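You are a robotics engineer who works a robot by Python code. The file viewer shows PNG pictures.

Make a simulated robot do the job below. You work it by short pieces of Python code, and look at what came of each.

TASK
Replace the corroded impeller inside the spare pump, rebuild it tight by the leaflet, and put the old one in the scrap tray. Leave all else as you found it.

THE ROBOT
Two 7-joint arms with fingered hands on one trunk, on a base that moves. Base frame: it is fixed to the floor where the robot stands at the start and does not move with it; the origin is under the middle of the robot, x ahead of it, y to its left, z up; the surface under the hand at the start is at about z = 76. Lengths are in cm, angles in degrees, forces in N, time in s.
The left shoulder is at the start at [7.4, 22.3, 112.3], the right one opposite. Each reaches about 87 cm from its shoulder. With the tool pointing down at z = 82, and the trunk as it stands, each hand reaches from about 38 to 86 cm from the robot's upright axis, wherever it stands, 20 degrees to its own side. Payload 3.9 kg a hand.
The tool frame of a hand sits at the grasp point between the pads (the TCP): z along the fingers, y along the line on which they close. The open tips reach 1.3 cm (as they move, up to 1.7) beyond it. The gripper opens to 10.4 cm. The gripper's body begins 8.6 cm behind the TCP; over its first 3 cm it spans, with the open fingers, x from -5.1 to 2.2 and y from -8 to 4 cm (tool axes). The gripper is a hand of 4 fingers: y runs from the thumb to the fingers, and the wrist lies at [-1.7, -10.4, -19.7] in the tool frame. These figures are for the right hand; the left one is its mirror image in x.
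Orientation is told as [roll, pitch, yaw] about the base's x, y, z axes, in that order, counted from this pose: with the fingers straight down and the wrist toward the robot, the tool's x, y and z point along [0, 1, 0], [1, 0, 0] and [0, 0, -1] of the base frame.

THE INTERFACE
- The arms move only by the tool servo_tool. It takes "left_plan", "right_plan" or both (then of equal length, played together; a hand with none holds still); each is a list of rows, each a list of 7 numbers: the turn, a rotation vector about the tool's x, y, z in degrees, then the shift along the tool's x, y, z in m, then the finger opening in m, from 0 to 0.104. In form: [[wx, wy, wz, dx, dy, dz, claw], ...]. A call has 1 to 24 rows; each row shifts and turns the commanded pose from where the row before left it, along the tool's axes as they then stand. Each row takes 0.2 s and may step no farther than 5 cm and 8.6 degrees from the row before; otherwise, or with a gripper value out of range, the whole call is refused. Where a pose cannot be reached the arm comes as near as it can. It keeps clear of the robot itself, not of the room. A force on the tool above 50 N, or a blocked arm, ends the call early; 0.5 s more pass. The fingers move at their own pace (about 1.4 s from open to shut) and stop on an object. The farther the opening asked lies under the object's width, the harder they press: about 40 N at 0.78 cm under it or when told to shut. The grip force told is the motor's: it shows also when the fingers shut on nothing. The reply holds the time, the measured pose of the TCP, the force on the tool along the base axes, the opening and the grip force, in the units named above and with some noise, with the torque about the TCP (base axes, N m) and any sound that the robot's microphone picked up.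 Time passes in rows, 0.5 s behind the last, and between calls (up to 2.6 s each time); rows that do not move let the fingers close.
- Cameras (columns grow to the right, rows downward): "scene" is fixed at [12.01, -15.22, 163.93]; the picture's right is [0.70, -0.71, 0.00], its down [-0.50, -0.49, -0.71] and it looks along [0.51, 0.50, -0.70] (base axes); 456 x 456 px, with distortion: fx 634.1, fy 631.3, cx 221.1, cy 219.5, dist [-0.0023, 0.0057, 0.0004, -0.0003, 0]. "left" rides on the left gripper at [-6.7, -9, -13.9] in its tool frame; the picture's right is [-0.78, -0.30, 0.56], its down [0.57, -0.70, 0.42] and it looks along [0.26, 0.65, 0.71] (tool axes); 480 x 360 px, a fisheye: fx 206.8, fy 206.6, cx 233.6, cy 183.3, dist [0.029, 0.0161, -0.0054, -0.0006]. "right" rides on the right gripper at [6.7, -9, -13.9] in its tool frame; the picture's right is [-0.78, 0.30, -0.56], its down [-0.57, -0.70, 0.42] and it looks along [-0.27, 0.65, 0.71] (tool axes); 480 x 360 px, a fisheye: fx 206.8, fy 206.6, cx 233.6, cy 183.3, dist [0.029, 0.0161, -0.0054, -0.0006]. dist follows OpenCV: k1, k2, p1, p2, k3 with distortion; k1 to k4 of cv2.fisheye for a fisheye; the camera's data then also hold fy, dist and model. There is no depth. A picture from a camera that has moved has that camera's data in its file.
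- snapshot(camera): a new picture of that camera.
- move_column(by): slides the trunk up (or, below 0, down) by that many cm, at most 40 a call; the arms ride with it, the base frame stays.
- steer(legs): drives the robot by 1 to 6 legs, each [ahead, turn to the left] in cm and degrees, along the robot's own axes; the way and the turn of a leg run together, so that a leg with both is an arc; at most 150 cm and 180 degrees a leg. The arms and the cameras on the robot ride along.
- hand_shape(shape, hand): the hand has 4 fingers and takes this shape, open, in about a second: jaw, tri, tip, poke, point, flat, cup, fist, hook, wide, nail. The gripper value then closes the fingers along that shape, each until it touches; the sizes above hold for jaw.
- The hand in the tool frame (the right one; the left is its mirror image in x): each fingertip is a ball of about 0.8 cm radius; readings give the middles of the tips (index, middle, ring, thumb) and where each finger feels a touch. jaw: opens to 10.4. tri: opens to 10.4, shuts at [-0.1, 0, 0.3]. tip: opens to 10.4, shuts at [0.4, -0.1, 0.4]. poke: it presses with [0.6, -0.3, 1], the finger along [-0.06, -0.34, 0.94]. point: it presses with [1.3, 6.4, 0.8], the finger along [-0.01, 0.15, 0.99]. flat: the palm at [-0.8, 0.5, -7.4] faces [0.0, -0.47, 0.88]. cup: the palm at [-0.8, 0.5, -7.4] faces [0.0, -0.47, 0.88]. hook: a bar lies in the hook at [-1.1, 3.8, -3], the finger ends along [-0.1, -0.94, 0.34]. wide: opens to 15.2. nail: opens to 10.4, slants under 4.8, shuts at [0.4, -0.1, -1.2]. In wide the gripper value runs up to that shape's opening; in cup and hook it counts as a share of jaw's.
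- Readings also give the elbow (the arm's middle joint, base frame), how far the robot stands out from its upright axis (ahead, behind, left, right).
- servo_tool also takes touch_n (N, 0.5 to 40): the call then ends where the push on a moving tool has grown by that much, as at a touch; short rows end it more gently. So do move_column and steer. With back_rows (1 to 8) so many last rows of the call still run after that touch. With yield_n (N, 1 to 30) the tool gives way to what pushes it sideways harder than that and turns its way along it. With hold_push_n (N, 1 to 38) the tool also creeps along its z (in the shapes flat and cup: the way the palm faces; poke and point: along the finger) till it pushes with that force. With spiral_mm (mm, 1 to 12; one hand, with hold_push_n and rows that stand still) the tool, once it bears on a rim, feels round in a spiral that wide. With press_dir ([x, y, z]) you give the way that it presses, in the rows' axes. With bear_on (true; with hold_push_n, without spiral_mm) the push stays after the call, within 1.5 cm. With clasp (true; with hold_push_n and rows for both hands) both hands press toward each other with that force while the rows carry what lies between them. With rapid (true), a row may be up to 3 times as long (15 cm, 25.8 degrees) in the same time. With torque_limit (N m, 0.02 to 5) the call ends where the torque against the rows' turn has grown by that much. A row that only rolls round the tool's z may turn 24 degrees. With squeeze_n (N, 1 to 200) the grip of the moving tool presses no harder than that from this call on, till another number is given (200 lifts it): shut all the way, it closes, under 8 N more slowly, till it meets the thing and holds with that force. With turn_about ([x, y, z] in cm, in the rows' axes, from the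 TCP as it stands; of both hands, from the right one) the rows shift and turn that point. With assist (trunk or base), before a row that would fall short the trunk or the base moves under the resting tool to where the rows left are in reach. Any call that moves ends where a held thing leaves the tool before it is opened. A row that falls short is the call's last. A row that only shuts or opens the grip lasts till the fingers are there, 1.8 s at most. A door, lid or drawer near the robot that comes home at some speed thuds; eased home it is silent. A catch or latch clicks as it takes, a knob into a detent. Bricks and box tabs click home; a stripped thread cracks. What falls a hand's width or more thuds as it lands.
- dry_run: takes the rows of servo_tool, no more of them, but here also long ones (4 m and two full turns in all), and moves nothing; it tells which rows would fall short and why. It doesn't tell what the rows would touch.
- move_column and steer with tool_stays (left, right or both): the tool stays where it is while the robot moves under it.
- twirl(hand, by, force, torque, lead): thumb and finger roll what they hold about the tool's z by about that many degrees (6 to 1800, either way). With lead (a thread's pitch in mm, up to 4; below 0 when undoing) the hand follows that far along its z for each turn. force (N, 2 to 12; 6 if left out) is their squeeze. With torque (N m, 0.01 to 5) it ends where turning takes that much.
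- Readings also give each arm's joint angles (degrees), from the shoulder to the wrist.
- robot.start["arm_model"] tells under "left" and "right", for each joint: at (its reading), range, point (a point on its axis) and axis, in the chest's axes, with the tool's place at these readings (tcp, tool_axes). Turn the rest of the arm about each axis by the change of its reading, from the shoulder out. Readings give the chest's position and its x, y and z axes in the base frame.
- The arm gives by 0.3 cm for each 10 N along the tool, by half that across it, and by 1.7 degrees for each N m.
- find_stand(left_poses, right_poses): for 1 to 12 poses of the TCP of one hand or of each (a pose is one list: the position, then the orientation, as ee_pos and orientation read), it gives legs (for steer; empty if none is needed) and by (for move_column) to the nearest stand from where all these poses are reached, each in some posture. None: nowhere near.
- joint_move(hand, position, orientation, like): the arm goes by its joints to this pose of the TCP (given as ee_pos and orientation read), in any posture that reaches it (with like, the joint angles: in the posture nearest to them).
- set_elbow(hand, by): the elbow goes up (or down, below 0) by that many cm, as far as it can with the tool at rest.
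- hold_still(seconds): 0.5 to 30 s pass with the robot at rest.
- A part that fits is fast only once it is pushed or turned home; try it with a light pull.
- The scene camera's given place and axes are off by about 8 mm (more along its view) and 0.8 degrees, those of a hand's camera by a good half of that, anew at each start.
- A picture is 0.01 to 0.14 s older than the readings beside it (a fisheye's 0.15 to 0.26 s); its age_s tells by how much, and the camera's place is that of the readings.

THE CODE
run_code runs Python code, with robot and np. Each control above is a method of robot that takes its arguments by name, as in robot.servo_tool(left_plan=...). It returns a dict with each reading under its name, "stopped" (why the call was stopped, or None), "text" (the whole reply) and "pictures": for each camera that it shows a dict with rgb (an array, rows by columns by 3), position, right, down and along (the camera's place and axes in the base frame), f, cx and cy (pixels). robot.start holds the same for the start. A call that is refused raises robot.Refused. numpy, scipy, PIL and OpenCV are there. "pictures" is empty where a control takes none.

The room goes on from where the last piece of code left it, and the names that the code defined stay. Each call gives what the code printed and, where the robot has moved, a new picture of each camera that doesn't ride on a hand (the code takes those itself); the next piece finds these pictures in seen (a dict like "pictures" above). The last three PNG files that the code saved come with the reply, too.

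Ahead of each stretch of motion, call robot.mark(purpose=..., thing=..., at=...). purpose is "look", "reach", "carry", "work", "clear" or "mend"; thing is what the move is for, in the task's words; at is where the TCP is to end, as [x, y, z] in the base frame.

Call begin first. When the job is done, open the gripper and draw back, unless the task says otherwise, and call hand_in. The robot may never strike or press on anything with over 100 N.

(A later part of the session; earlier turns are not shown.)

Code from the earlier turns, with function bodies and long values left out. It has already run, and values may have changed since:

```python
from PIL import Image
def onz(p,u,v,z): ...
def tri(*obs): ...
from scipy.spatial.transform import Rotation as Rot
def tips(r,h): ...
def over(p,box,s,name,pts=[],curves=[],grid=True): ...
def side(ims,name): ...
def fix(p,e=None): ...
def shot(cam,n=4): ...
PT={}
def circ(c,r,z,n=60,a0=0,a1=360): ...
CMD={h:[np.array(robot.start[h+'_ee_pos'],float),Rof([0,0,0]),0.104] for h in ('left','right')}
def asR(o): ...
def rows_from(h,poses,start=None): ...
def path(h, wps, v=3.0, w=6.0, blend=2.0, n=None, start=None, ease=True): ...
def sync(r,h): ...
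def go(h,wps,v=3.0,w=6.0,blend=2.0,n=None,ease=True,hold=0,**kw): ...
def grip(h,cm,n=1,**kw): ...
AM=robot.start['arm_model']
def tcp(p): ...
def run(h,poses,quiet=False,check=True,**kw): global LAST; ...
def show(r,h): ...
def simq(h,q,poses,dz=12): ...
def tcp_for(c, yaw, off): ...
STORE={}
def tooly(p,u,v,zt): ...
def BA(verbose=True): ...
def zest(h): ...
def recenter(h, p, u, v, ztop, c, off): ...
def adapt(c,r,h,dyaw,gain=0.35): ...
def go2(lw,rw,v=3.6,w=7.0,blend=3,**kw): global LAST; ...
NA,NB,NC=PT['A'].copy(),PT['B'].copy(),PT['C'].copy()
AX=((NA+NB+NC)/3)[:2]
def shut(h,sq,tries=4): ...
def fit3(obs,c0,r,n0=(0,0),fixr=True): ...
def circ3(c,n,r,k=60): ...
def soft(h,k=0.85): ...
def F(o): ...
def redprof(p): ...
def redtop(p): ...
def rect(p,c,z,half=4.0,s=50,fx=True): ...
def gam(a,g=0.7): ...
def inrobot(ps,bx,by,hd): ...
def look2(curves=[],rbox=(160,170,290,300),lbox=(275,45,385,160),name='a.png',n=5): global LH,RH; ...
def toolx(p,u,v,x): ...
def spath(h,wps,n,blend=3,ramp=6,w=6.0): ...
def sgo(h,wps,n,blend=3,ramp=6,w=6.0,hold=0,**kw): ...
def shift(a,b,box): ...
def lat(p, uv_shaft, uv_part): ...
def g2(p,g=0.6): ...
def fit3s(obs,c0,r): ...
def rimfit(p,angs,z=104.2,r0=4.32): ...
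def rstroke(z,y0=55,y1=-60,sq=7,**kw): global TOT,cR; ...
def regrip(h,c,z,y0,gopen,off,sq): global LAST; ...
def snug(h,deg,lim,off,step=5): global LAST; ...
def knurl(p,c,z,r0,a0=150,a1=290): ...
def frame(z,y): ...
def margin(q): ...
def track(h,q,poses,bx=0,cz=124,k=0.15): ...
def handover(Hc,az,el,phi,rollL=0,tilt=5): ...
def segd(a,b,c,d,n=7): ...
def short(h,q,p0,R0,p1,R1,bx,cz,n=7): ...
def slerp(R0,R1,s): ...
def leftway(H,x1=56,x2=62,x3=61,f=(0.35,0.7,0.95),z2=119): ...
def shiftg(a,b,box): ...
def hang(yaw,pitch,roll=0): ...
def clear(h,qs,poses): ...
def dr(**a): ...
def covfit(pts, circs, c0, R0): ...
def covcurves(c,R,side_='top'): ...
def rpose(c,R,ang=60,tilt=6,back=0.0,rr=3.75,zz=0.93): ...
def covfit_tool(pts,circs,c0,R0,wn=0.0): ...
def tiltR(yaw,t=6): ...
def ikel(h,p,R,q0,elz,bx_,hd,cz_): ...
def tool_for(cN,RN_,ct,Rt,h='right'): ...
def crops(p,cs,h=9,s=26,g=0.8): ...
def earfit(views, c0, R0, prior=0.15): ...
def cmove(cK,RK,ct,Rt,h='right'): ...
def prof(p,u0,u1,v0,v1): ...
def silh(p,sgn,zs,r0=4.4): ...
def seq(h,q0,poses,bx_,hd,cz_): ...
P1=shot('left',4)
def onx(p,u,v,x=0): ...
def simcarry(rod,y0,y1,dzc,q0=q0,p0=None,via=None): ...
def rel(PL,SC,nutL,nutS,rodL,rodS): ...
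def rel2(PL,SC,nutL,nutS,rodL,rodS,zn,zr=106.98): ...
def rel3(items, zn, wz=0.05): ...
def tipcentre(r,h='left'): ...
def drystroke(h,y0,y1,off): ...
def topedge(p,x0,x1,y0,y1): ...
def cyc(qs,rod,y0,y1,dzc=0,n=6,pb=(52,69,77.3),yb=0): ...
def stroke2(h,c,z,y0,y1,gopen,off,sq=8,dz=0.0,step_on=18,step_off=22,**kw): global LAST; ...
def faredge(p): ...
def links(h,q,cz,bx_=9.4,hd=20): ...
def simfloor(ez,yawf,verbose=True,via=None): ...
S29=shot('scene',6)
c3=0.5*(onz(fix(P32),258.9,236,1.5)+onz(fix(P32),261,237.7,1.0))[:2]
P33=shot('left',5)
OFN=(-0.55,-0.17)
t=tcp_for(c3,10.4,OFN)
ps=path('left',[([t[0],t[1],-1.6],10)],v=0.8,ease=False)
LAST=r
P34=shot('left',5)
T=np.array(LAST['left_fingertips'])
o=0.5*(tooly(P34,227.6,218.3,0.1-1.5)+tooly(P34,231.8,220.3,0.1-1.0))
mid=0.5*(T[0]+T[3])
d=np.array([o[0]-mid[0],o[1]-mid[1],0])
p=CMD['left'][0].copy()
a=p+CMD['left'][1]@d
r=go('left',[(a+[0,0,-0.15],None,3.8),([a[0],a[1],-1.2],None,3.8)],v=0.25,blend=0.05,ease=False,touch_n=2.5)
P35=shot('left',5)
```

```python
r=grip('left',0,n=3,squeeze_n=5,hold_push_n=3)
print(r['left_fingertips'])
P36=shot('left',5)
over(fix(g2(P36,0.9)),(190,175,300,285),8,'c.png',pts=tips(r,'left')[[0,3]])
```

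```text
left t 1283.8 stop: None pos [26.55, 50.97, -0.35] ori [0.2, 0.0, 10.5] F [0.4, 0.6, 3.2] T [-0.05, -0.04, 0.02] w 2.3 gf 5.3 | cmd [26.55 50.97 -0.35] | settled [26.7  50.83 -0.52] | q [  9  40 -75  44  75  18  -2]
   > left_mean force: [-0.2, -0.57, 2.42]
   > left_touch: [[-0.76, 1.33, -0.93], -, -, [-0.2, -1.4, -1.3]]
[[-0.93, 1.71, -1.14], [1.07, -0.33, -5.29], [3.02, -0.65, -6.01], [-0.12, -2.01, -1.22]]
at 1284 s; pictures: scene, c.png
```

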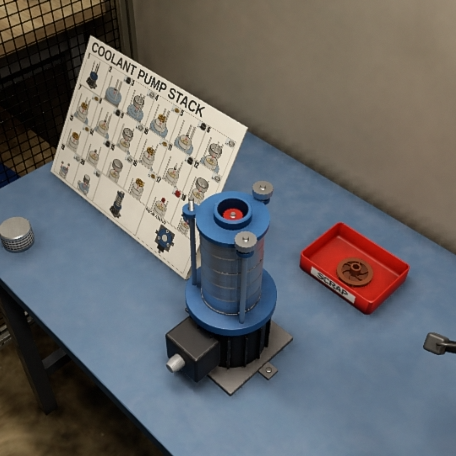

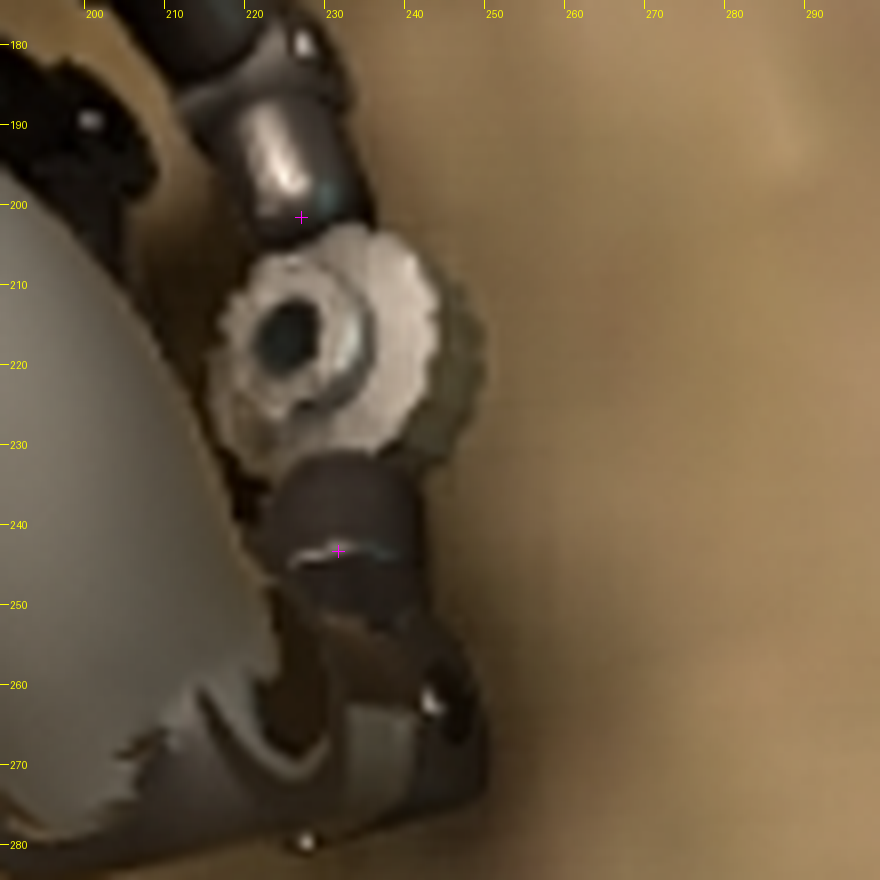

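```python
robot.mark(purpose='mend',thing='thumb nut from the floor',at=[26.5,50.8,3])
CMD['left'][1]=asR(10.5)
p=CMD['left'][0].copy()
r=go('left',[(p+[0,0,3.2],)],v=0.8)
print(r['left_fingertips'])
P37=shot('left',5)
over(fix(g2(P37,0.9)),(190,175,300,285),8,'c.png',pts=tips(r,'left')[[0,3]])
```

```text
left t 1285.4 stop: None pos [26.71, 51.15, 2.7] ori [0.2, 0.1, 10.5] F [0.3, -0.1, -1.0] T [0.0, 0.0, 0.01] w 2.16 gf 5.1 | cmd [26.55 50.97  2.85] | settled [26.76 51.07  2.61] | q [ -2  46 -50  61  86   4 -31]
   > left_touch: [[-0.7, 1.18, -1.12], -, -, [-0.26, -1.42, -1.29]]
[[-0.93, 1.71, -1.06], [1.15, -0.25, -5.6], [2.94, -0.54, -6.3], [-0.12, -2.01, -1.22]]
at 1285 s; pictures: scene, c.png
```

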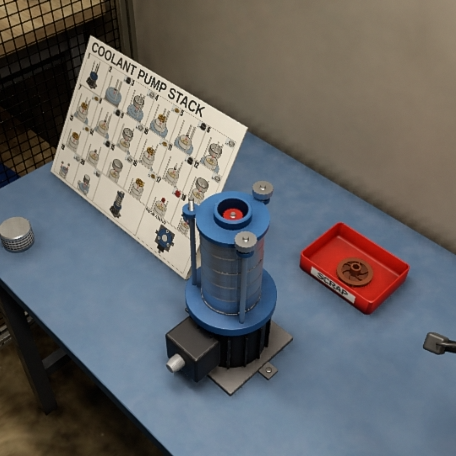

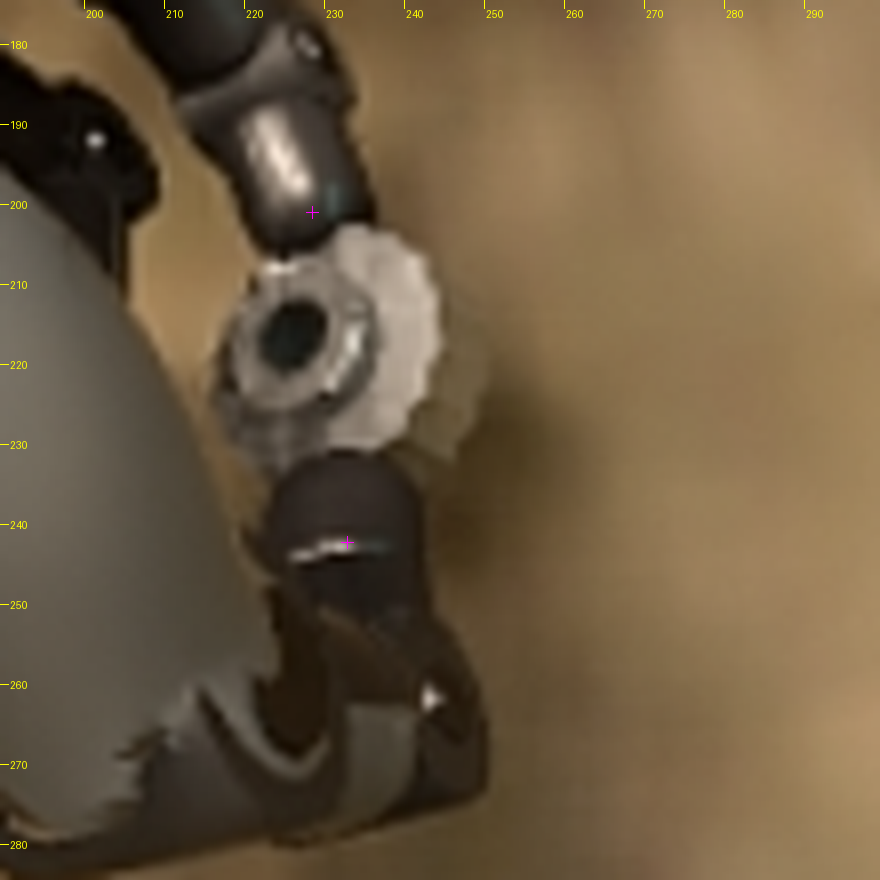

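```python
import time
rngA=np.array(AM['left']['range']); MID=rngA.mean(1); HALF=(rngA[:,1]-rngA[:,0])/2
BX,HD=9.4,20.1
RZ=Rot.from_euler('z',HD,degrees=True).as_matrix()
def fastFK(h,q,cz):
    m=AM[h]; R=np.eye(3); t=np.zeros(3); pts=np.zeros((7,3)); ws=np.zeros((7,3)); ch=np.array([-0.15,0.1,cz])
    for i in range(7):
        p=PT[h][i]; a=AXS[h][i]; pts[i]=R@p+t+ch; ws[i]=R@a
        th=np.radians(q[i]-m['at'][i]); K=KS[h][i]; Ri=np.eye(3)+np.sin(th)*K+(1-np.cos(th))*K@K
        t=t+R@(p-Ri@p); R=R@Ri
    a=R@np.array(m['tcp'])+t+ch; b=np.array([BX,0,0])
    return RZ@a+b,RZ@R@np.array(m['tool_axes']).T,pts@RZ.T+b,ws@RZ.T
PT={h:np.array(AM[h]['point'],float) for h in ('left','right')}
AXS={h:np.array([np.array(a)/np.linalg.norm(a) for a in AM[h]['axis']]) for h in PT}
KS={h:[np.array([[0,-a[2],a[1]],[a[2],0,-a[0]],[-a[1],a[0],0]]) for a in AXS[h]] for h in PT}
def rv(R):
    c=np.clip((np.trace(R)-1)/2,-1,1); th=np.arccos(c); v=np.array([R[2,1]-R[1,2],R[0,2]-R[2,0],R[1,0]-R[0,1]])
    return v*(0.5 if th<1e-6 else th/(2*max(np.sin(th),1e-3)))
def ik(h,q,p,R,cz,its=4,k=0.0):
    q=np.array(q,float)
    for it in range(its):
        a,Ra,pts,ws=fastFK(h,q,cz); J=np.vstack([np.cross(ws,a-pts).T,30*ws.T])*np.pi/180
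        e=np.concatenate([p-a,30*rv(R@Ra.T)]); Jp=J.T@np.linalg.inv(J@J.T+1e-4*np.eye(6))
        dq=Jp@e; m=np.abs(dq).max()
        if m>20: dq*=20/m
        if k and it<its-2: dq+=(np.eye(7)-Jp@J)@np.clip(-((q-MID)/HALF)**5*k,-15,15)
        q+=dq
    a,Ra,pts,ws=fastFK(h,q,cz)
    return q,np.linalg.norm(p-a)+30*np.linalg.norm(rv(R@Ra.T)),pts
def trk(h,q,poses,cz,k=0.0):
    Q=[];P=[];E=0
    for p,R,g in poses:
        q,e,pts=ik(h,q,p,R,cz,4 if k else 3,k); Q.append(q); P.append(pts); E=max(E,e)
    return np.array(Q),np.array(P),E
def mg(Q): Q=np.atleast_2d(Q); return np.minimum(Q-rngA[:,0],rngA[:,1]-Q).min()
print(fastFK('left',LAST['left_joint angles'],LAST['chest position'][2])[0],LAST['left_ee_pos'],fastFK('right',LAST['right_joint angles'],LAST['chest position'][2])[0],LAST['right_ee_pos'])
# stroke ranges at rod A for each hand, over elbow postures
for cz in (115.4,122,128):
  for h,seeds in (('right',[[60,50,-30,110,80,-70,30],[70,75,-60,115,90,-60,40],[80,95,-80,115,100,-50,30]]),('left',[[40,50,-25,130,60,-80,35],[55,75,-55,130,70,-70,40]])):
    for s in seeds:
        y_=45 if h=='right' else 10
        q,e,pts=ik(h,s,np.array([*NA[:2],106.5]),asR(y_),cz,25)
        if e>0.1: print(cz,h,'fail'); continue
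        out=[]
        for sg in (-1,1):
            qq=q; y=y_
            while -12<y<100:
                q2,e,_=ik(h,qq,np.array([*NA[:2],106.5]),asR(y+4*sg),cz,3)
                if e>0.1 or mg(q2)<4: break
                qq=q2; y+=4*sg
            out.append(y)
        print(cz,h,np.round(q).astype(int),'elbow',np.round(pts[3]),'range',out)
```

```text
[26.63 51.19  2.69] [26.71, 51.15, 2.7] [64.07 -9.91 96.82] [64.08, -9.99, 96.73]
115.4 right [ 81  30 -59 110  55 -88  66] elbow [ 54. -12. 115.] range [9, 101]
115.4 right [ 93  37 -71 111  64 -77  72] elbow [ 54. -13. 122.] range [-11, 101]
115.4 right [102  40 -79 112  69 -70  75] elbow [ 53. -14. 126.] range [-15, 101]
115.4 left [ 47  55 -28 133  54 -99  56] elbow [ 21.  49. 107.] range [-14, 26]
115.4 left [ 65  76 -48 135  67 -80  65] elbow [ 17.  52. 118.] range [-14, 50]
122 right [ 74  29 -64 111  47 -85  67] elbow [ 53. -13. 118.] range [5, 101]
122 right [ 87  35 -76 112  55 -74  75] elbow [ 54. -13. 125.] range [-11, 101]
122 right [ 95  38 -84 113  60 -67  79] elbow [ 54. -13. 129.] range [-15, 101]
122 left [ 39  55 -33 134  45 -92  55] elbow [ 18.  49. 111.] range [-14, 34]
122 left [ 57  74 -54 136  55 -75  67] elbow [ 16.  52. 122.] range [-14, 54]
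128 right [ 67  27 -68 109  38 -81  67] elbow [ 52. -13. 120.] range [1, 101]
128 right [ 81  33 -80 111  47 -71  77] elbow [ 54. -13. 127.] range [-15, 101]
128 right [ 89  35 -88 111  51 -65  82] elbow [ 54. -13. 131.] range [-15, 101]
128 left [ 32  54 -38 133  35 -86  55] elbow [ 16.  48. 114.] range [-14, 42]
128 left [ 51  72 -59 135  44 -71  69] elbow [ 16.  52. 125.] range [-14, 58]
at 1285 s; pictures: none, as the robot has not moved
```

```python
print(onz(fix(S29),187,278,76),onz(fix(S29),50,170,76),tri((fix(S29),247,128),(fix(P1),302.5,39.5)))
def samp(h,pts,p,R):
    sx=-1 if h=='left' else 1; t=np.linspace(0,1,5)[:,None]
    A=[pts[1]+t[2:]*(pts[3]-pts[1]),pts[3]+t[1:]*(pts[5]-pts[3]),[p+R@[sx*-1.7,-6,-15],p+R@[sx*-1.3,-2,-9],p+R@[0,0,-3.5],p+R@[sx*6.7,-9,-13.9]]]
    return np.vstack(A),np.array([6.5]*3+[6]*4+[5.5,5.5,4,3])
def obst(X,r):
    dxy=np.linalg.norm(X[:,:2]-AX[:2],axis=1)-7.2; dz=X[:,2]-107.2
    dp=np.where(dz>0,np.hypot(np.maximum(dxy,0),dz),dxy)
    db=np.linalg.norm(np.maximum(np.abs(X-[48,24.5,82])-[6,5,8],0),axis=1)
    dl=np.linalg.norm(np.maximum(np.abs(X-[66,58,90])-[7,24,15],0),axis=1)
    dt=np.linalg.norm(np.maximum(np.abs(X-[66,10,38])-[29.5,72,42],0),axis=1)
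    return (np.min([dp,db,dl,dt],0)-r).min()
def clr(h,P,poses): return min(obst(*samp(h,pts,p,R)) for pts,(p,R,g) in zip(P,poses))
NUTL=np.array([-0.45,-0.05,-0.38])   # plain face of the nut in the left tool
def hposes(Hc,az,el,roll,sg):
    u=np.array([np.cos(np.radians(az))*np.cos(np.radians(el)),np.sin(np.radians(az))*np.cos(np.radians(el)),np.sin(np.radians(el))])
    up_=frame(u,[0,0,1])[:,1]; sd=np.cross(up_,u); dirv=lambda a:np.cos(np.radians(a))*up_+np.sin(np.radians(a))*sd
    RL=frame(u,dirv(roll)); RR=frame(-u,dirv(roll+90*sg))
    return np.array(Hc)-RL@NUTL,RL,np.array(Hc)-0.2*u,RR,u
qL0=np.array([-45,49,10,125,50,-41,-5.]); qR0=np.array([71.8,108.9,-75.3,125.7,-103.1,47.9,-135.2])
def lin(p0,R0,wps,n): return path('left',wps,start=[np.array(p0,float),R0,0],blend=4,n=n,ease=False)
def evalH(x,cz,verbose=False):
    Hc=x[:3]; pL,RL,pR,RR,u=hposes(Hc,*x[3:7])
    R0=asR(10); p0=np.array([26.5,52,cz-42.3])
    q,_,_=ik('left',qL0,p0,R0,cz,6)
    wl=[([31,57,max(88,p0[2]+6)],slerp(R0,RL,0.1)),(pL-9*u+[0,0,1],slerp(R0,RL,0.85)),(pL,RL)]
    psl=lin(p0,R0,wl,12); Q,P,E=trk('left',q,psl,cz)
    mL=mg(Q); cL_=clr('left',P[2:],psl[2:])
    if E>0.5 or mL<4 or cL_<1: return None
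    p1=np.array([64.1,-10,96.7]); R1=asR(20)
    q,_,_=ik('right',qR0,p1,R1,cz,8)
    wr=[(0.5*(p1+pR+10*u)+[-4,0,7],slerp(R1,RR,0.55)),(pR+9*u,RR),(pR,RR)]
    psr=lin(p1,R1,wr,14); Q2,P2_,E2=trk('right',q,psr,cz)
    mR=mg(Q2); cR=clr('right',P2_,psr)
    if E2>0.5 or mR<4 or cR<1: return None
    A,ra=samp('left',P[-1],pL,RL); B,rb=samp('right',P2_[-1],pR,RR)
    D=np.linalg.norm(A[:,None]-B[None],axis=2)-ra[:,None]-rb[None]; D[9,9]=9; D[9,8]=D[8,9]=9
    RA=asR(x[7]); tA=np.array([*NA[:2],111.5])
    wa=[(pR+3*u,RR),(0.5*(pR+tA)+[0,0,5],slerp(RR,RA,0.6)),(tA,RA),(tA-[0,0,5],RA)]
    psa=lin(pR,RR,wa,12); Q3,P3_,E3=trk('right',Q2[-1],psa,cz)
    st=[(tA-[0,0,5],asR(y),0) for y in list(np.linspace(x[7],5,4))+list(np.linspace(5,88,6))]
    Q4,_,E4=trk('right',Q3[-1],st,cz)
    res=dict(mL=mL,mR=mR,mA=mg(Q3),mS=mg(Q4),cL=cL_,cR=cR,arms=D.min(),E=max(E3,E4),turnL=np.degrees(np.linalg.norm(rv(RL@R0.T))),turnR=np.degrees(np.linalg.norm(rv(RR@R1.T))),turnA=np.degrees(np.linalg.norm(rv(RA@RR.T))))
    if verbose:
        for nm,QQ in (('L',Q),('R',Q2),('A',Q3),('S',Q4)): print(nm,np.round(QQ[[0,len(QQ)//2,-1]]).astype(int).tolist())
        print('left elbow',P[-1][3],'right elbow',P2_[-1][3],P3_[-1][3]); return res,wl,wr,wa
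    return res
rs=np.random.default_rng(1); found=[]; t0=time.time(); ntry=0
while time.time()-t0<50:
    x=np.array([rs.uniform(40,56),rs.uniform(5,52),rs.uniform(92,120),rs.uniform(-130,-30),rs.uniform(-50,20),rs.uniform(-180,180),rs.choice([-1,1]),70]); cz=rs.choice([115.4,125]); ntry+=1
    if np.hypot(*(x[:2]-AX[:2]))<10: continue
    e=evalH(x,cz)
    if e: found.append((min(e['mL'],e['mR'],e['mA'],e['mS'],2*e['cL'],2*e['cR'],2*e['arms'])-10*e['E'],cz,x,e))
found.sort(key=lambda a:-a[0]); print(ntry,len(found))
for f in found[:8]: print(round(f[0],1),f[1],np.round(f[2]),{k:round(v) for k,v in f[3].items()})
```

```text
[60.77 39.18 76.  ] [60.93 81.65 76.  ] (array([ 75.22,  38.99, 102.09]), [0.01, 0.01])
2371 42
4.6 125.0 [ 40.  51. 116. -81. -11. 144.   1.  70.] {'mL': 17, 'mR': 23, 'mA': 29, 'mS': 31, 'cL': 12, 'cR': 2, 'arms': 7, 'E': 0, 'turnL': 92, 'turnR': 164, 'turnA': 164}
2.3 125.0 [ 43.  32. 114. -83.   1. 157.   1.  70.] {'mL': 16, 'mR': 22, 'mA': 17, 'mS': 31, 'cL': 8, 'cR': 1, 'arms': 7, 'E': 0, 'turnL': 106, 'turnR': 173, 'turnA': 152}
0.8 125.0 [ 41.  19.  99. -70. -13. -26.  -1.  70.] {'mL': 22, 'mR': 23, 'mA': 5, 'mS': 1, 'cL': 4, 'cR': 4, 'arms': 7, 'E': 0, 'turnL': 123, 'turnR': 164, 'turnA': 165}
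-5.6 125.0 [ 41.  38. 117. -86.   6. 163.   1.  70.] {'mL': 13, 'mR': 19, 'mA': 8, 'mS': 2, 'cL': 12, 'cR': 4, 'arms': 7, 'E': 1, 'turnL': 113, 'turnR': 180, 'turnA': 144}
-14.2 125.0 [ 53.  50. 115. -85.   8.  83.   1.  70.] {'mL': 22, 'mR': 21, 'mA': 16, 'mS': -14, 'cL': 5, 'cR': 5, 'arms': 7, 'E': 0, 'turnL': 99, 'turnR': 120, 'turnA': 156}
-14.3 125.0 [ 46.  46. 118. -67.  19.  84.   1.  70.] {'mL': 20, 'mR': 20, 'mA': 16, 'mS': -14, 'cL': 12, 'cR': 8, 'arms': 7, 'E': 0, 'turnL': 109, 'turnR': 103, 'turnA': 140}
-14.4 125.0 [ 43.  33. 118. -39.   9. -78.  -1.  70.] {'mL': 13, 'mR': 21, 'mA': 16, 'mS': -14, 'cL': 12, 'cR': 8, 'arms': 7, 'E': 0, 'turnL': 147, 'turnR': 103, 'turnA': 136}
-14.4 125.0 [ 43.  24. 111. -95.  18.  98.   1.  70.] {'mL': 19, 'mR': 7, 'mA': 16, 'mS': -14, 'cL': 3, 'cR': 5, 'arms': 7, 'E': 0, 'turnL': 108, 'turnR': 134, 'turnA': 174}
at 1285 s; pictures: none, as the robot has not moved
```

```python
def score(e,x):
    if not e: return -99
    return min(e['mL']-2,e['mR']-2,e['mA']-2,e['mS']+2,2.5*e['cL'],2.5*e['cR'],2.5*e['arms'],14)-10*e['E']-0.015*(e['turnL']+e['turnR']+e['turnA'])-0.05*(x[2]-100)+0.15*min(x[0]-46,0)
best=[]
for cz,x0 in ((115.4,[43,45,110,-80,-10,145,1,70]),(125,[43,45,113,-80,-10,145,1,70]),(115.4,[46,46,114,-67,10,90,1,70])):
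    x=np.array(x0,float); e=evalH(x,cz); s=score(e,x); t0=time.time()
    while time.time()-t0<17:
        y=x+rs.normal(size=8)*[1.5,3,2.5,6,5,8,0,6]*rs.choice([0.5,1,2]); y[7]=np.clip(y[7],30,88)
        if np.hypot(*(y[:2]-AX[:2]))<11: continue
        e2=evalH(y,cz); s2=score(e2,y)
        if s2>s: x,e,s=y,e2,s2
    best.append((cz,x,e)); print(cz,round(s,1),np.round(x),e and {k:round(v) for k,v in e.items()})
    if e: evalH(x,cz,True)
```

```text
115.4 -16.3 [ 49.  48. 107. -26.  46.  53.   1.  67.] {'mL': 11, 'mR': 19, 'mA': 16, 'mS': -14, 'cL': 1, 'cR': 4, 'arms': 7, 'E': 0, 'turnL': 136, 'turnR': 45, 'turnA': 70}
L [[-46, 54, 20, 128, 64, -42, -5], [-26, 29, 36, 115, 126, -48, -31], [4, -12, 34, 102, 151, -51, -51]]
R [[76, 103, -72, 124, -99, 56, -132], [98, 47, -67, 85, -82, 81, -108], [104, -2, -69, 27, -77, 73, -114]]
A [[105, 0, -69, 27, -76, 75, -117], [106, 23, -68, 61, -84, 73, -140], [96, 40, -71, 88, -93, 62, -155]]
S [[96, 40, -71, 88, -93, 62, -155], [108, 32, -78, 87, -105, 82, -102], [90, 39, -67, 83, -81, 61, -186]]
left elbow [13.89 20.6  87.04] right elbow [ 44.19   4.52 121.16] [ 53.44 -14.61 123.7 ]
125 5.3 [ 39.  44. 118. -74.  -2. 141.   1.  55.] {'mL': 21, 'mR': 22, 'mA': 23, 'mS': 31, 'cL': 13, 'cR': 6, 'arms': 7, 'E': 0, 'turnL': 101, 'turnR': 156, 'turnA': 180}
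L [[-39, 54, 14, 123, 59, -48, -1], [-20, 70, 34, 109, 108, -85, 37], [-22, 68, 40, 120, 130, -78, 82]]
R [[69, 96, -78, 122, -109, 55, -118], [81, 58, -72, 98, -51, 85, -55], [80, 21, -74, 79, -33, 45, -18]]
A [[76, 29, -73, 90, -33, 38, -10], [104, 42, -94, 121, 13, -35, 54], [102, 40, -96, 113, 61, -51, 75]]
S [[102, 40, -96, 113, 61, -51, 75], [104, 31, -94, 109, 63, -74, 107], [102, 42, -94, 107, 89, -35, 22]]
left elbow [ -5.88  47.42 116.46] right elbow [ 52.3   -7.77 122.45] [ 52.89 -13.64 135.13]
115.4 -16.3 [ 53.  56. 107. -68.  35.  22.   1.  40.] {'mL': 6, 'mR': 19, 'mA': 27, 'mS': -14, 'cL': 2, 'cR': 3, 'arms': 7, 'E': 0, 'turnL': 132, 'turnR': 58, 'turnA': 67}
L [[-46, 55, 20, 127, 66, -42, -7], [-2, 48, 29, 79, 136, -74, -42], [35, 25, 34, 41, 158, -94, -46]]
R [[75, 104, -72, 125, -100, 53, -129], [94, 53, -66, 100, -98, 66, -83], [100, -2, -68, 37, -105, 46, -79]]
A [[100, 4, -68, 45, -105, 49, -79], [107, 21, -68, 63, -98, 70, -111], [103, 37, -74, 90, -104, 73, -121]]
S [[103, 37, -74, 90, -104, 73, -121], [107, 32, -77, 87, -106, 83, -102], [90, 39, -66, 83, -82, 61, -186]]
left elbow [22.5  41.04 96.57] right elbow [ 44.76   4.19 119.54] [ 52.34 -12.11 126.58]
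at 1285 s; pictures: none, as the robot has not moved
```

```python
def plan2(x,cz,qL,p0,R0,qR,p1,R1,verbose=True,viaR=(-6,0,0),fR=0.55):
    pL,RL,pR,RR,u=hposes(x[:3],*x[3:7])
    wl=[([31,57,max(90,p0[2]+7)],slerp(R0,RL,0.1)),(pL-7*u+[-2,0,-5],slerp(R0,RL,0.75)),(pL,RL)]
    psl=lin(p0,R0,wl,24); Q,P,E=trk('left',qL,psl,cz)
    wr=[(0.5*(p1+pR+7*u)+viaR,slerp(R1,RR,fR)),(pR+11*u,RR),(pR+5*u,RR)]
    psr=lin(p1,R1,wr,24); psr+=lin(psr[-1][0],RR,[(pR,RR)],2); Q2,P2_,E2=trk('right',qR,psr,cz)
    RA=asR(x[7]); tA=np.array([*NA[:2],111.5])
    wa=[(pR+4*u,RR),(0.5*(pR+tA)+[0,0,4],slerp(RR,RA,0.6)),(tA+[0,0,2],RA),(tA-[0,0,5],RA)]
    psa=lin(pR,RR,wa,36); Q3,P3_,E3=trk('right',Q2[-1],psa,cz)
    print('margins',mg(Q).round(),mg(Q2).round(),mg(Q3).round(),'clear',clr('left',P[3:],psl[3:]).round(1),clr('right',P2_,psr).round(1),clr('right',P3_[:24],psa[:24]).round(1),'E',round(E,2),round(E2,2),round(E3,2),'max step',[np.abs(np.diff(a,axis=0)).max().round() for a in (Q,Q2,Q3)])
    if verbose:
        for nm,QQ in (('L',Q),('R',Q2),('A',Q3)): print(nm); print(np.round(QQ[::4]).astype(int)); print(np.round(QQ[-1]))
    return wl,wr,wa
cz=125.4
qLs_,_,_=ik('left',qL0,np.array([26.5,52,83]),asR(10),cz,8)
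qRs_=np.array(LAST['right_joint angles'])
for z in np.linspace(96.7,66.7,16): qRs_,_,_=ik('right',qRs_,np.array([64.1,-10,z]),asR(20),75.4,3)
print(qLs_,qRs_)
XH=np.array([42,45,116,-77,-6,143,1,60.])
wl,wr,wa=plan2(XH,cz,qLs_,np.array([26.5,52,83]),asR(10),qRs_,np.array([64.1,-10,116.7]),asR(20))
print(hposes(XH[:3],*XH[3:7]))
```

```text
[-44.65  48.1    9.59 125.78  48.4  -41.31  -3.64] [  72.49  112.41  -60.63  121.97  -87.13   59.28 -145.37]
margins 19.0 19.0 25.0 clear 10.2 3.6 1.9 E 0.0 0.0 0.01 max step [np.float64(5.0), np.float64(8.0), np.float64(5.0)]
L
[[-43  51  12 125  53 -44  -2]
 [-33  60  19 120  70 -57   5]
 [-26  65  23 117  85 -70  18]
 [-18  69  26 112  98 -80  32]
 [-12  71  26 107 110 -86  48]
 [-10  71  27 109 119 -85  66]]
[-10.  70.  27. 113. 124. -80.  80.]
R
[[  74  106  -59  121  -88   68 -137]
 [  80   84  -60  111  -82   91 -108]
 [  81   69  -63  103  -70   96  -82]
 [  78   58  -65   98  -57   89  -59]
 [  72   48  -67   92  -46   76  -42]
 [  65   39  -67   91  -39   56  -28]
 [  70   21  -69   77  -37   47  -23]]
[ 72.  16. -70.  71. -36.  47. -23.]
A
[[ 70  21 -69  77 -37  47 -22]
 [ 66  28 -70  89 -36  33  -7]
 [ 68  33 -73  99 -34  14  12]
 [ 78  38 -82 107 -26  -5  30]
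 [ 90  40 -91 113  -9 -22  42]
 [ 99  40 -93 117  12 -34  50]
 [104  42 -93 119  32 -41  57]
 [107  43 -92 118  52 -46  61]
 [107  43 -91 114  70 -50  63]]
[101.  40. -96. 112.  62. -48.  69.]
(array([ 41.76,  44.59, 115.65]), array([[-0.79,  0.57,  0.22],
       [-0.12,  0.22, -0.97],
       [-0.6 , -0.79, -0.1 ]]), array([ 41.96,  45.19, 116.02]), array([[ 0.57, -0.79, -0.22],
       [ 0.22, -0.12,  0.97],
       [-0.79, -0.6 ,  0.1 ]]), array([ 0.22, -0.97, -0.1 ]))
at 1285 s; pictures: none, as the robot has not moved
```

```python
robot.mark(purpose='mend',thing='thumb nut from the floor',at=[42,45,118])
ps=spath('left',[([26.5,52,33],10)],12,ramp=4)
r=run('left',ps); print(r['left_fingertips'])
ok=(not r['stopped']) and r['left_grip_width']>1.8
if ok:
    r=robot.move_column(by=20); LAST=r; print(r['time'],r['stopped'],r['left_grip_width'],r.get('left_touch'),r['left_ee_pos'],r['right_ee_pos'])
    ok=(not r['stopped']) and r['left_grip_width']>1.8
if ok:
    r=robot.move_column(by=30,tool_stays='right'); LAST=r; print(r['time'],r['stopped'],r['left_grip_width'],r.get('left_touch'),r['left_ee_pos'],r['right_ee_pos'],r['chest position'])
sync(r,'left'); sync(r,'right'); soft('left',0.5); soft('right',0.5)
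print(r['left_joint angles'],r['right_joint angles'],r['left_fingertips'])
P38=shot('left',5)
over(fix(g2(P38,0.9)),(190,175,300,285),8,'c.png')
```

```text
left t 1288.2 stop: None pos [26.76, 52.1, 32.88] ori [0.1, 0.0, 10.1] F [-0.2, 0.5, -0.1] T [-0.01, -0.04, 0.01] w 2.23 gf 5.0 | cmd [26.5 52.  33. ] | settled [26.78 52.06 32.77] | q [-44  49   9 125  48 -41  -3]
   > left_touch: [[-0.72, 1.19, -0.99], -, -, [-0.2, -1.42, -1.27]]
[[-0.91, 1.7, -1.21], [1.15, -0.25, -5.6], [2.94, -0.54, -6.3], [-0.06, -2.02, -1.26]]
1291.2 None 2.19 [[-0.6, 1.17, -1.02], None, None, [-0.16, -1.58, -1.31]] [26.73, 52.14, 52.71] [64.12, -9.86, 116.61]
1296.1 None 2.19 [[-0.58, 1.21, -0.96], None, None, [-0.21, -1.5, -1.34]] [26.69, 52.07, 82.87] [64.09, -9.98, 116.54] [9.23, 0.06, 125.32]
[-44.5, 49.0, 9.1, 125.4, 48.1, -40.7, -2.7] [69.1, 112.0, -56.8, 122.0, -87.6, 59.6, -144.6] [[-0.91, 1.7, -1.21], [1.15, -0.25, -5.6], [2.94, -0.54, -6.3], [0.02, -2.12, -1.35]]
at 1296 s; pictures: scene, c.png
```

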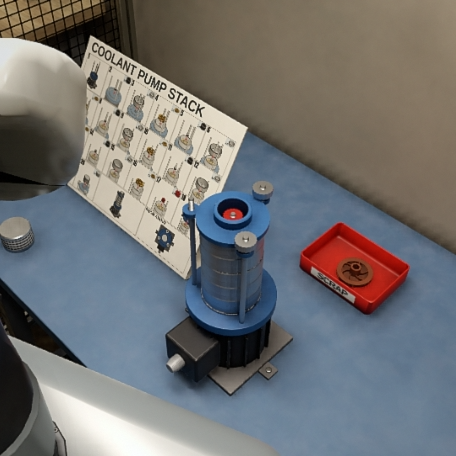

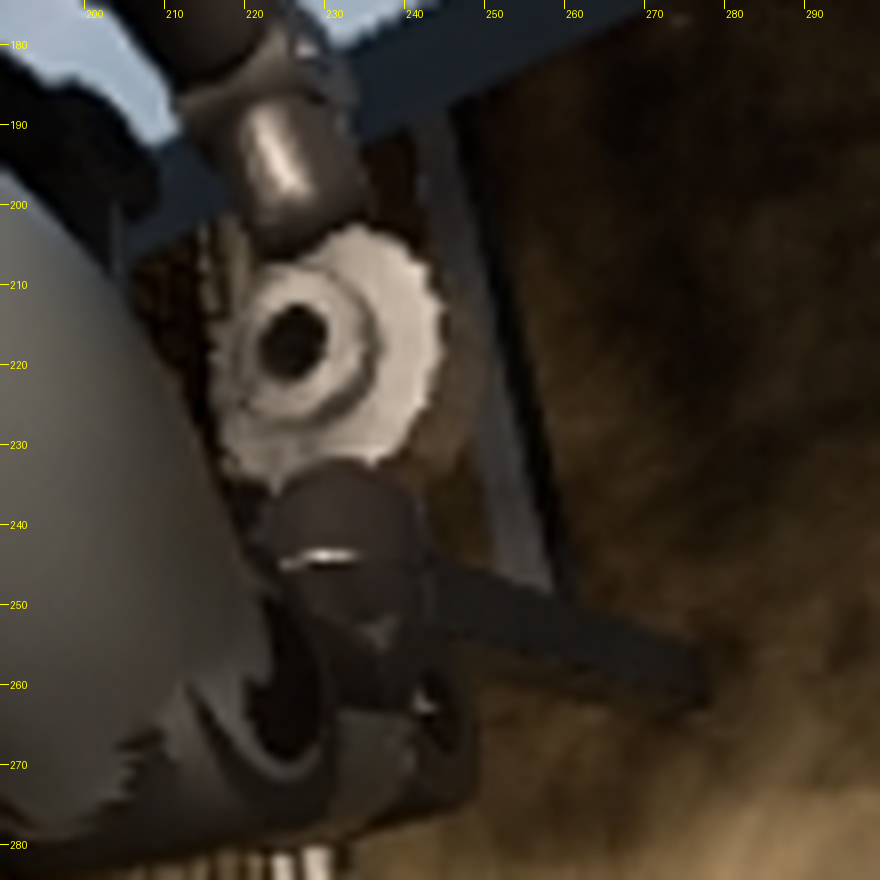

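```python
print(tooly(P38,226,217.3,-1.88),tooly(P38,230.3,219.5,-1.38))
NUTL=np.array([-0.38,-0.08,-0.38])
XH=np.array([42,45,118,-77,-6,140,1,60.])
pL,RL,_,_,u=hposes(XH[:3],*XH[3:7]); Hc=XH[:3]
RR=frame(-u,RL@[0.974,0.231,0]); pR=Hc-0.2*u
p0,R0l=CMD['left'][0],CMD['left'][1]; p1,R1r=CMD['right'][0],CMD['right'][1]
print('turns',np.degrees(np.linalg.norm(rv(RR@R1r.T))),np.degrees(np.linalg.norm(rv(RL@R0l.T))))
wl=[([31,57,91],slerp(R0l,RL,0.1),0),(pL-7*u+[-2,0,-5],slerp(R0l,RL,0.75),0),(pL,RL,0)]
wr=[(0.5*(p1+pR+7*u)+[-6,0,3],slerp(R1r,RR,0.55),3.9),(pR+11*u+[0,0,1],slerp(R1r,RR,0.95),3.9),(pR+4.5*u,RR,3.9)]
CMD['left'][2]=0
pl=spath('left',wl,24,blend=5,ramp=4); pr=spath('right',wr,24,blend=4,ramp=3,w=9)
for h,ps in (('left',pl),('right',pr)):
    rows=np.array(rows_from(h,ps)); Q,P,E=trk(h,LAST[h+'_joint angles'],ps,125.35)
    print(h,np.linalg.norm(rows[:,3:6],axis=1).max().round(3),np.linalg.norm(rows[:,:3],axis=1).max().round(1),'margin',mg(Q).round(),'clear',clr(h,P[2:],ps[2:]).round(1),np.round(Q[-1]))
    if h=='left': PL_=P
    else: PR_=P
dm=[]
for i in range(24):
    A,ra=samp('left',PL_[i],*pl[i][:2]); B,rb=samp('right',PR_[i],*pr[i][:2]); dm.append((np.linalg.norm(A[:,None]-B[None],axis=2)-ra[:,None]-rb[None]).min())
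print(np.round(dm))
print(robot.dry_run(left_plan=rows_from('left',pl),right_plan=rows_from('right',pr))['text'])
```

```text
[-0.47 -0.11 -1.88] [-0.52 -0.18 -1.38]
turns 149.48561374475577 96.6268812539187
left 0.027 5.7 margin 19.0 clear 8.1 [-11.  73.  29. 113. 127. -78.  78.]
right 0.028 8.2 margin 21.0 clear 7.2 [ 72.  27. -67.  85. -51.  43. -20.]
[57. 57. 58. 57. 57. 56. 53. 50. 48. 45. 43. 40. 38. 35. 32. 28. 25. 21.
 17. 12.  8.  5.  4.  3.]
every row is in reach
left fingertips at the last pose, as now bent (base frame): [[43.2, 46.2, 117.1], [39.6, 49.9, 117.7], [37.8, 50.3, 116.8], [40.2, 45.4, 119.4]]
right fingertips at the last pose, as now bent (base frame): [[41.9, 41.3, 115.0], [40.3, 40.8, 116.1], [42.3, 34.9, 119.4], [44.5, 41.2, 119.9]]
at 1296 s; pictures: scene
```

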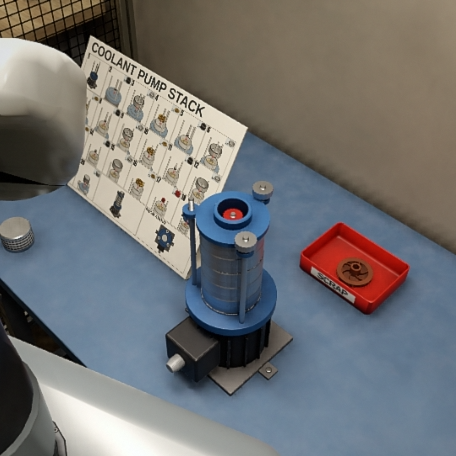

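```python
robot.mark(purpose='mend',thing='thumb nut (turn it over)',at=[42,45,118])
r=robot.servo_tool(left_plan=rows_from('left',pl),right_plan=rows_from('right',pr)); LAST=r
CMD['left']=list(pl[-1]); CMD['right']=list(pr[-1])
if r['stopped']: sync(r,'left'); sync(r,'right')
show(r,'left'); show(r,'right')
r=robot.hold_still(seconds=0.5); LAST=r
PL1=shot('left',5); PR1=shot('right',5); S30=shot('scene',4)
side([over(fix(g2(PL1,0.8)),(180,165,300,285),7,None),over(fix(g2(PR1,0.8)),(170,170,290,290),7,None)],'c.png')
side([Image.fromarray(PL1['rgb']),Image.fromarray(PR1['rgb'])],'a.png')
```

```text
left t 1301.3 stop: None pos [41.79, 44.71, 117.63] ori [-80.5, 49.5, 20.0] F [-0.4, 0.7, -0.9] T [0.0, -0.01, 0.0] w 2.15 gf 5.1 | cmd [ 41.84  44.61 117.66] | settled [ 41.79  44.61 117.65] | q [-11  72  29 113 127 -79  78]
   > left_touch: [[-0.75, 1.21, -1.16], -, -, [-0.35, -1.37, -1.31]]
right t 1301.3 stop: None pos [42.98, 40.75, 117.66] ori [-100.2, 52.9, -174.8] F [-0.4, 0.2, 0.4] T [-0.04, -0.02, -0.01] w 3.92 gf 0.0 | cmd [ 42.96  40.83 117.55] | settled [ 42.87  40.78 117.75] | q [ 74  28 -70  86 -46  41 -23]
at 1302 s; pictures: scene, c.png, a.png
```

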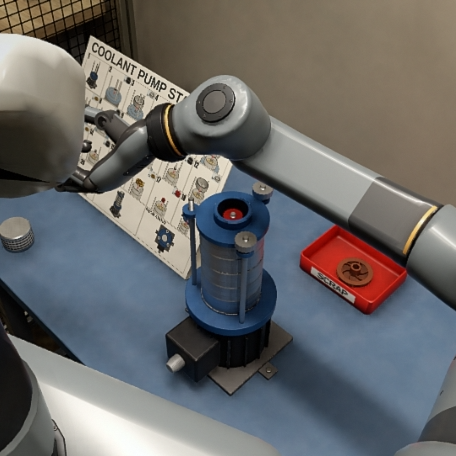

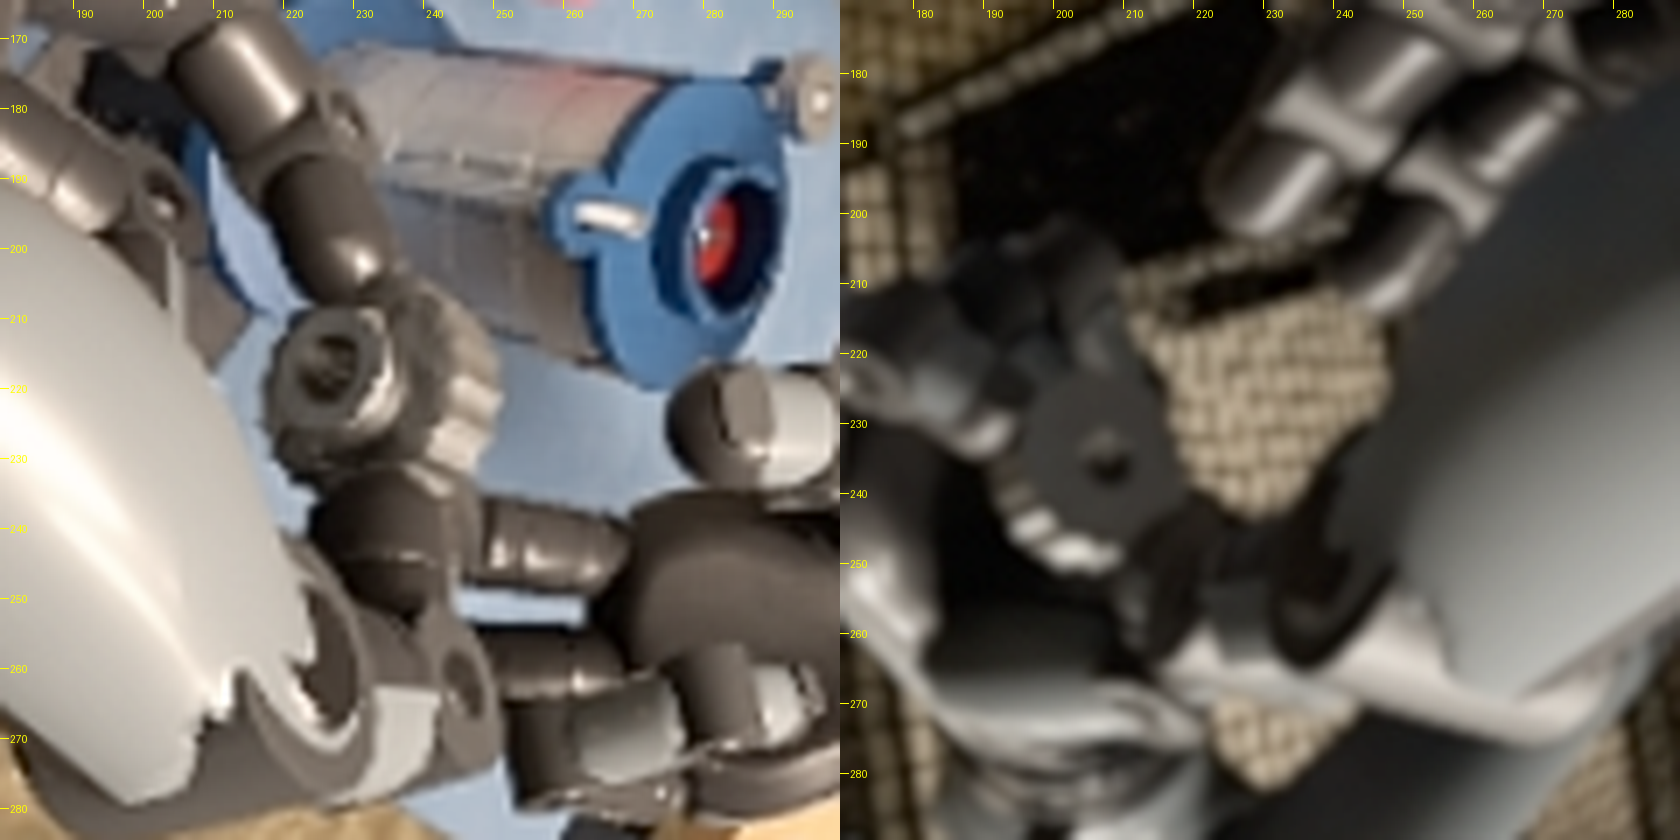

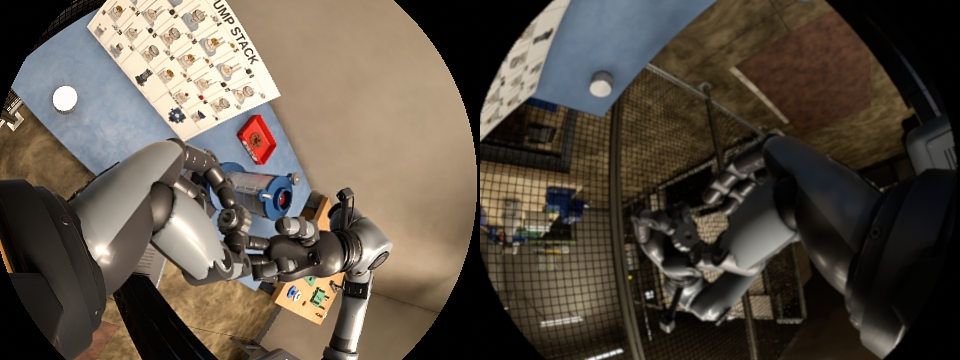

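```python
aL,RLm=tcp(PL1); aR,RRm=tcp(PR1)
face=aL+RLm@np.array([-0.44,-0.10,-0.38]); print('by kinematics, in right tool',RRm.T@(face-aR),'axis',RRm.T@RLm[:,2])
print('by right camera',tooly(PR1,207.5,235,4.3))
def nutcurves(face,n,ex):
    ex=ex-n*(ex@n); ex/=np.linalg.norm(ex); ey=np.cross(n,ex); a=np.linspace(0,2*np.pi,50)[:,None]
    C=lambda r,d:face+n*d+r*(np.cos(a)*ex+np.sin(a)*ey)
    return [C(1.38,0),C(1.38,1.0),C(0.4,0),C(0.72,1.5),C(0.4,1.5)]
cv=nutcurves(face,-RLm[:,2],RLm[:,0])
side([over(fix(g2(PL1,0.7)),(208,195,258,245),16,None,curves=[cv[0],cv[1],cv[3],cv[4]]),over(fix(g2(PR1,0.55)),(182,212,232,262),16,None,curves=cv[:3],pts=tips(LAST,'left')[[0,3]])],'c.png')
```

```text
by kinematics, in right tool [0.16 0.08 4.36] axis [-0.01  0.01 -1.  ]
by right camera [ 0.06 -0.09  4.3 ]
at 1302 s; pictures: c.png
```

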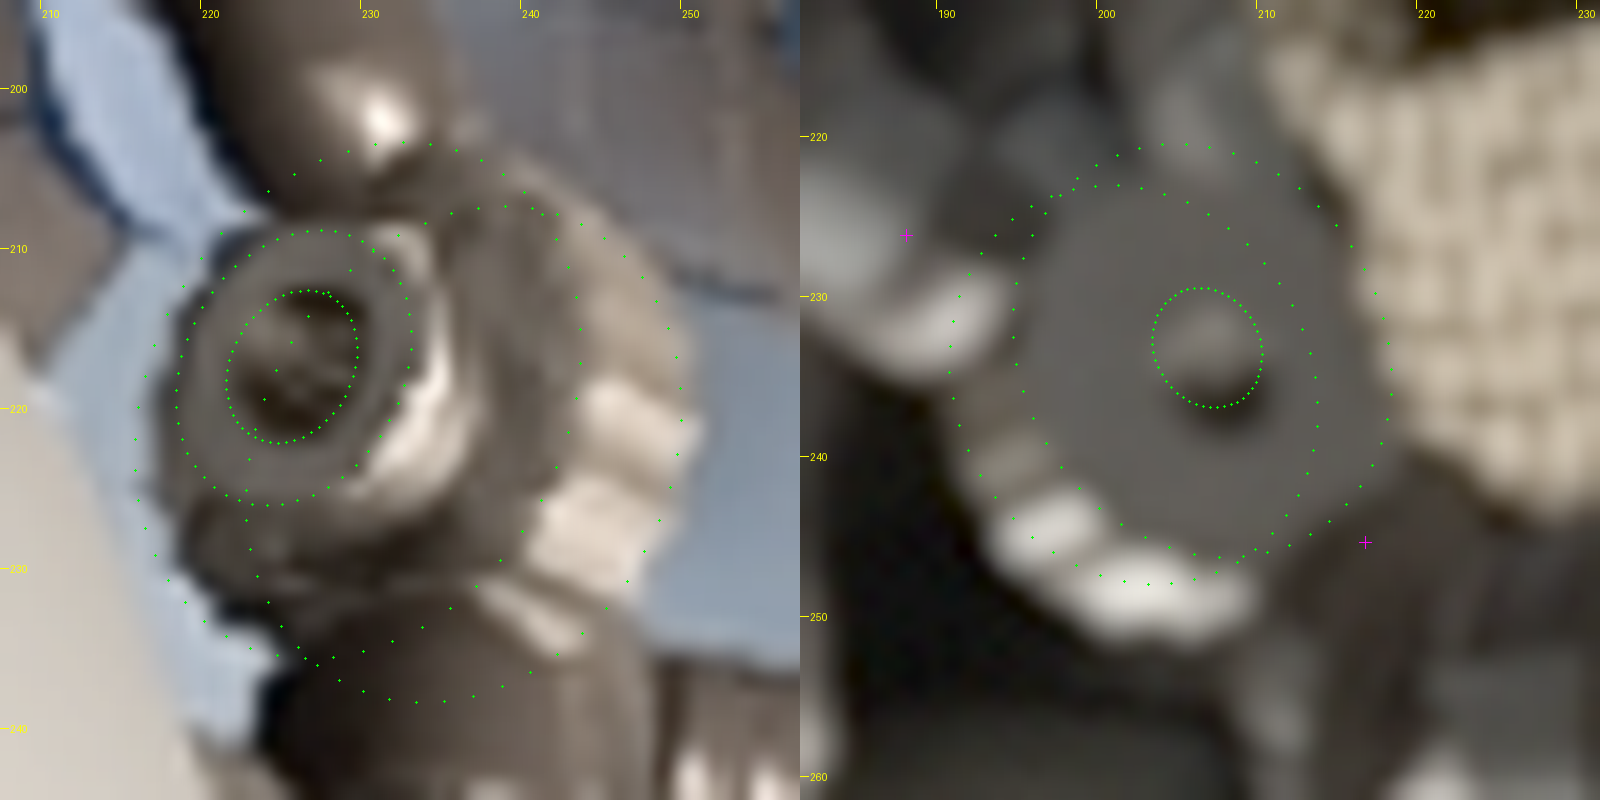

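```python
p=CMD['right'][0].copy(); Rr0=CMD['right'][1].copy()
r=go('right',[(p+Rr0@[0.1,0,2.3],None,3.9),(p+Rr0@[0.1,0,4.45],None,3.9)],v=0.5,blend=0.2,touch_n=2.0,hold=1)
print(r.get('left_touch'),r.get('right_touch'))
PL2=shot('left',5); PR2=shot('right',5)
aL,RLm=tcp(PL2); aR,RRm=tcp(PR2)
face=aL+RLm@np.array([-0.44,-0.10,-0.38]); print('by kinematics, in right tool',RRm.T@(face-aR))
cv=nutcurves(face,-RLm[:,2],RLm[:,0])
side([over(fix(g2(PL2,0.7)),(195,185,275,265),10,None,pts=tips(r,'right')[[0,1,3]]),over(fix(g2(PR2,0.55)),(190,180,270,260),10,None,curves=cv[:3])],'c.png')
```

```text
right t 1304.4 stop: None pos [41.99, 45.21, 118.06] ori [-100.3, 53.1, -174.9] F [-0.9, -0.7, 1.0] T [0.01, 0.02, 0.0] w 3.92 gf 0.2 | cmd [ 42.04  45.17 117.96] | settled [ 41.92  45.15 118.26] | q [ 78  20 -71  76 -46  41 -23]
[[-0.66, 1.21, -1.1], None, None, [-0.18, -1.39, -1.26]] None
by kinematics, in right tool [ 0.13  0.16 -0.16]
at 1304 s; pictures: scene, c.png
```

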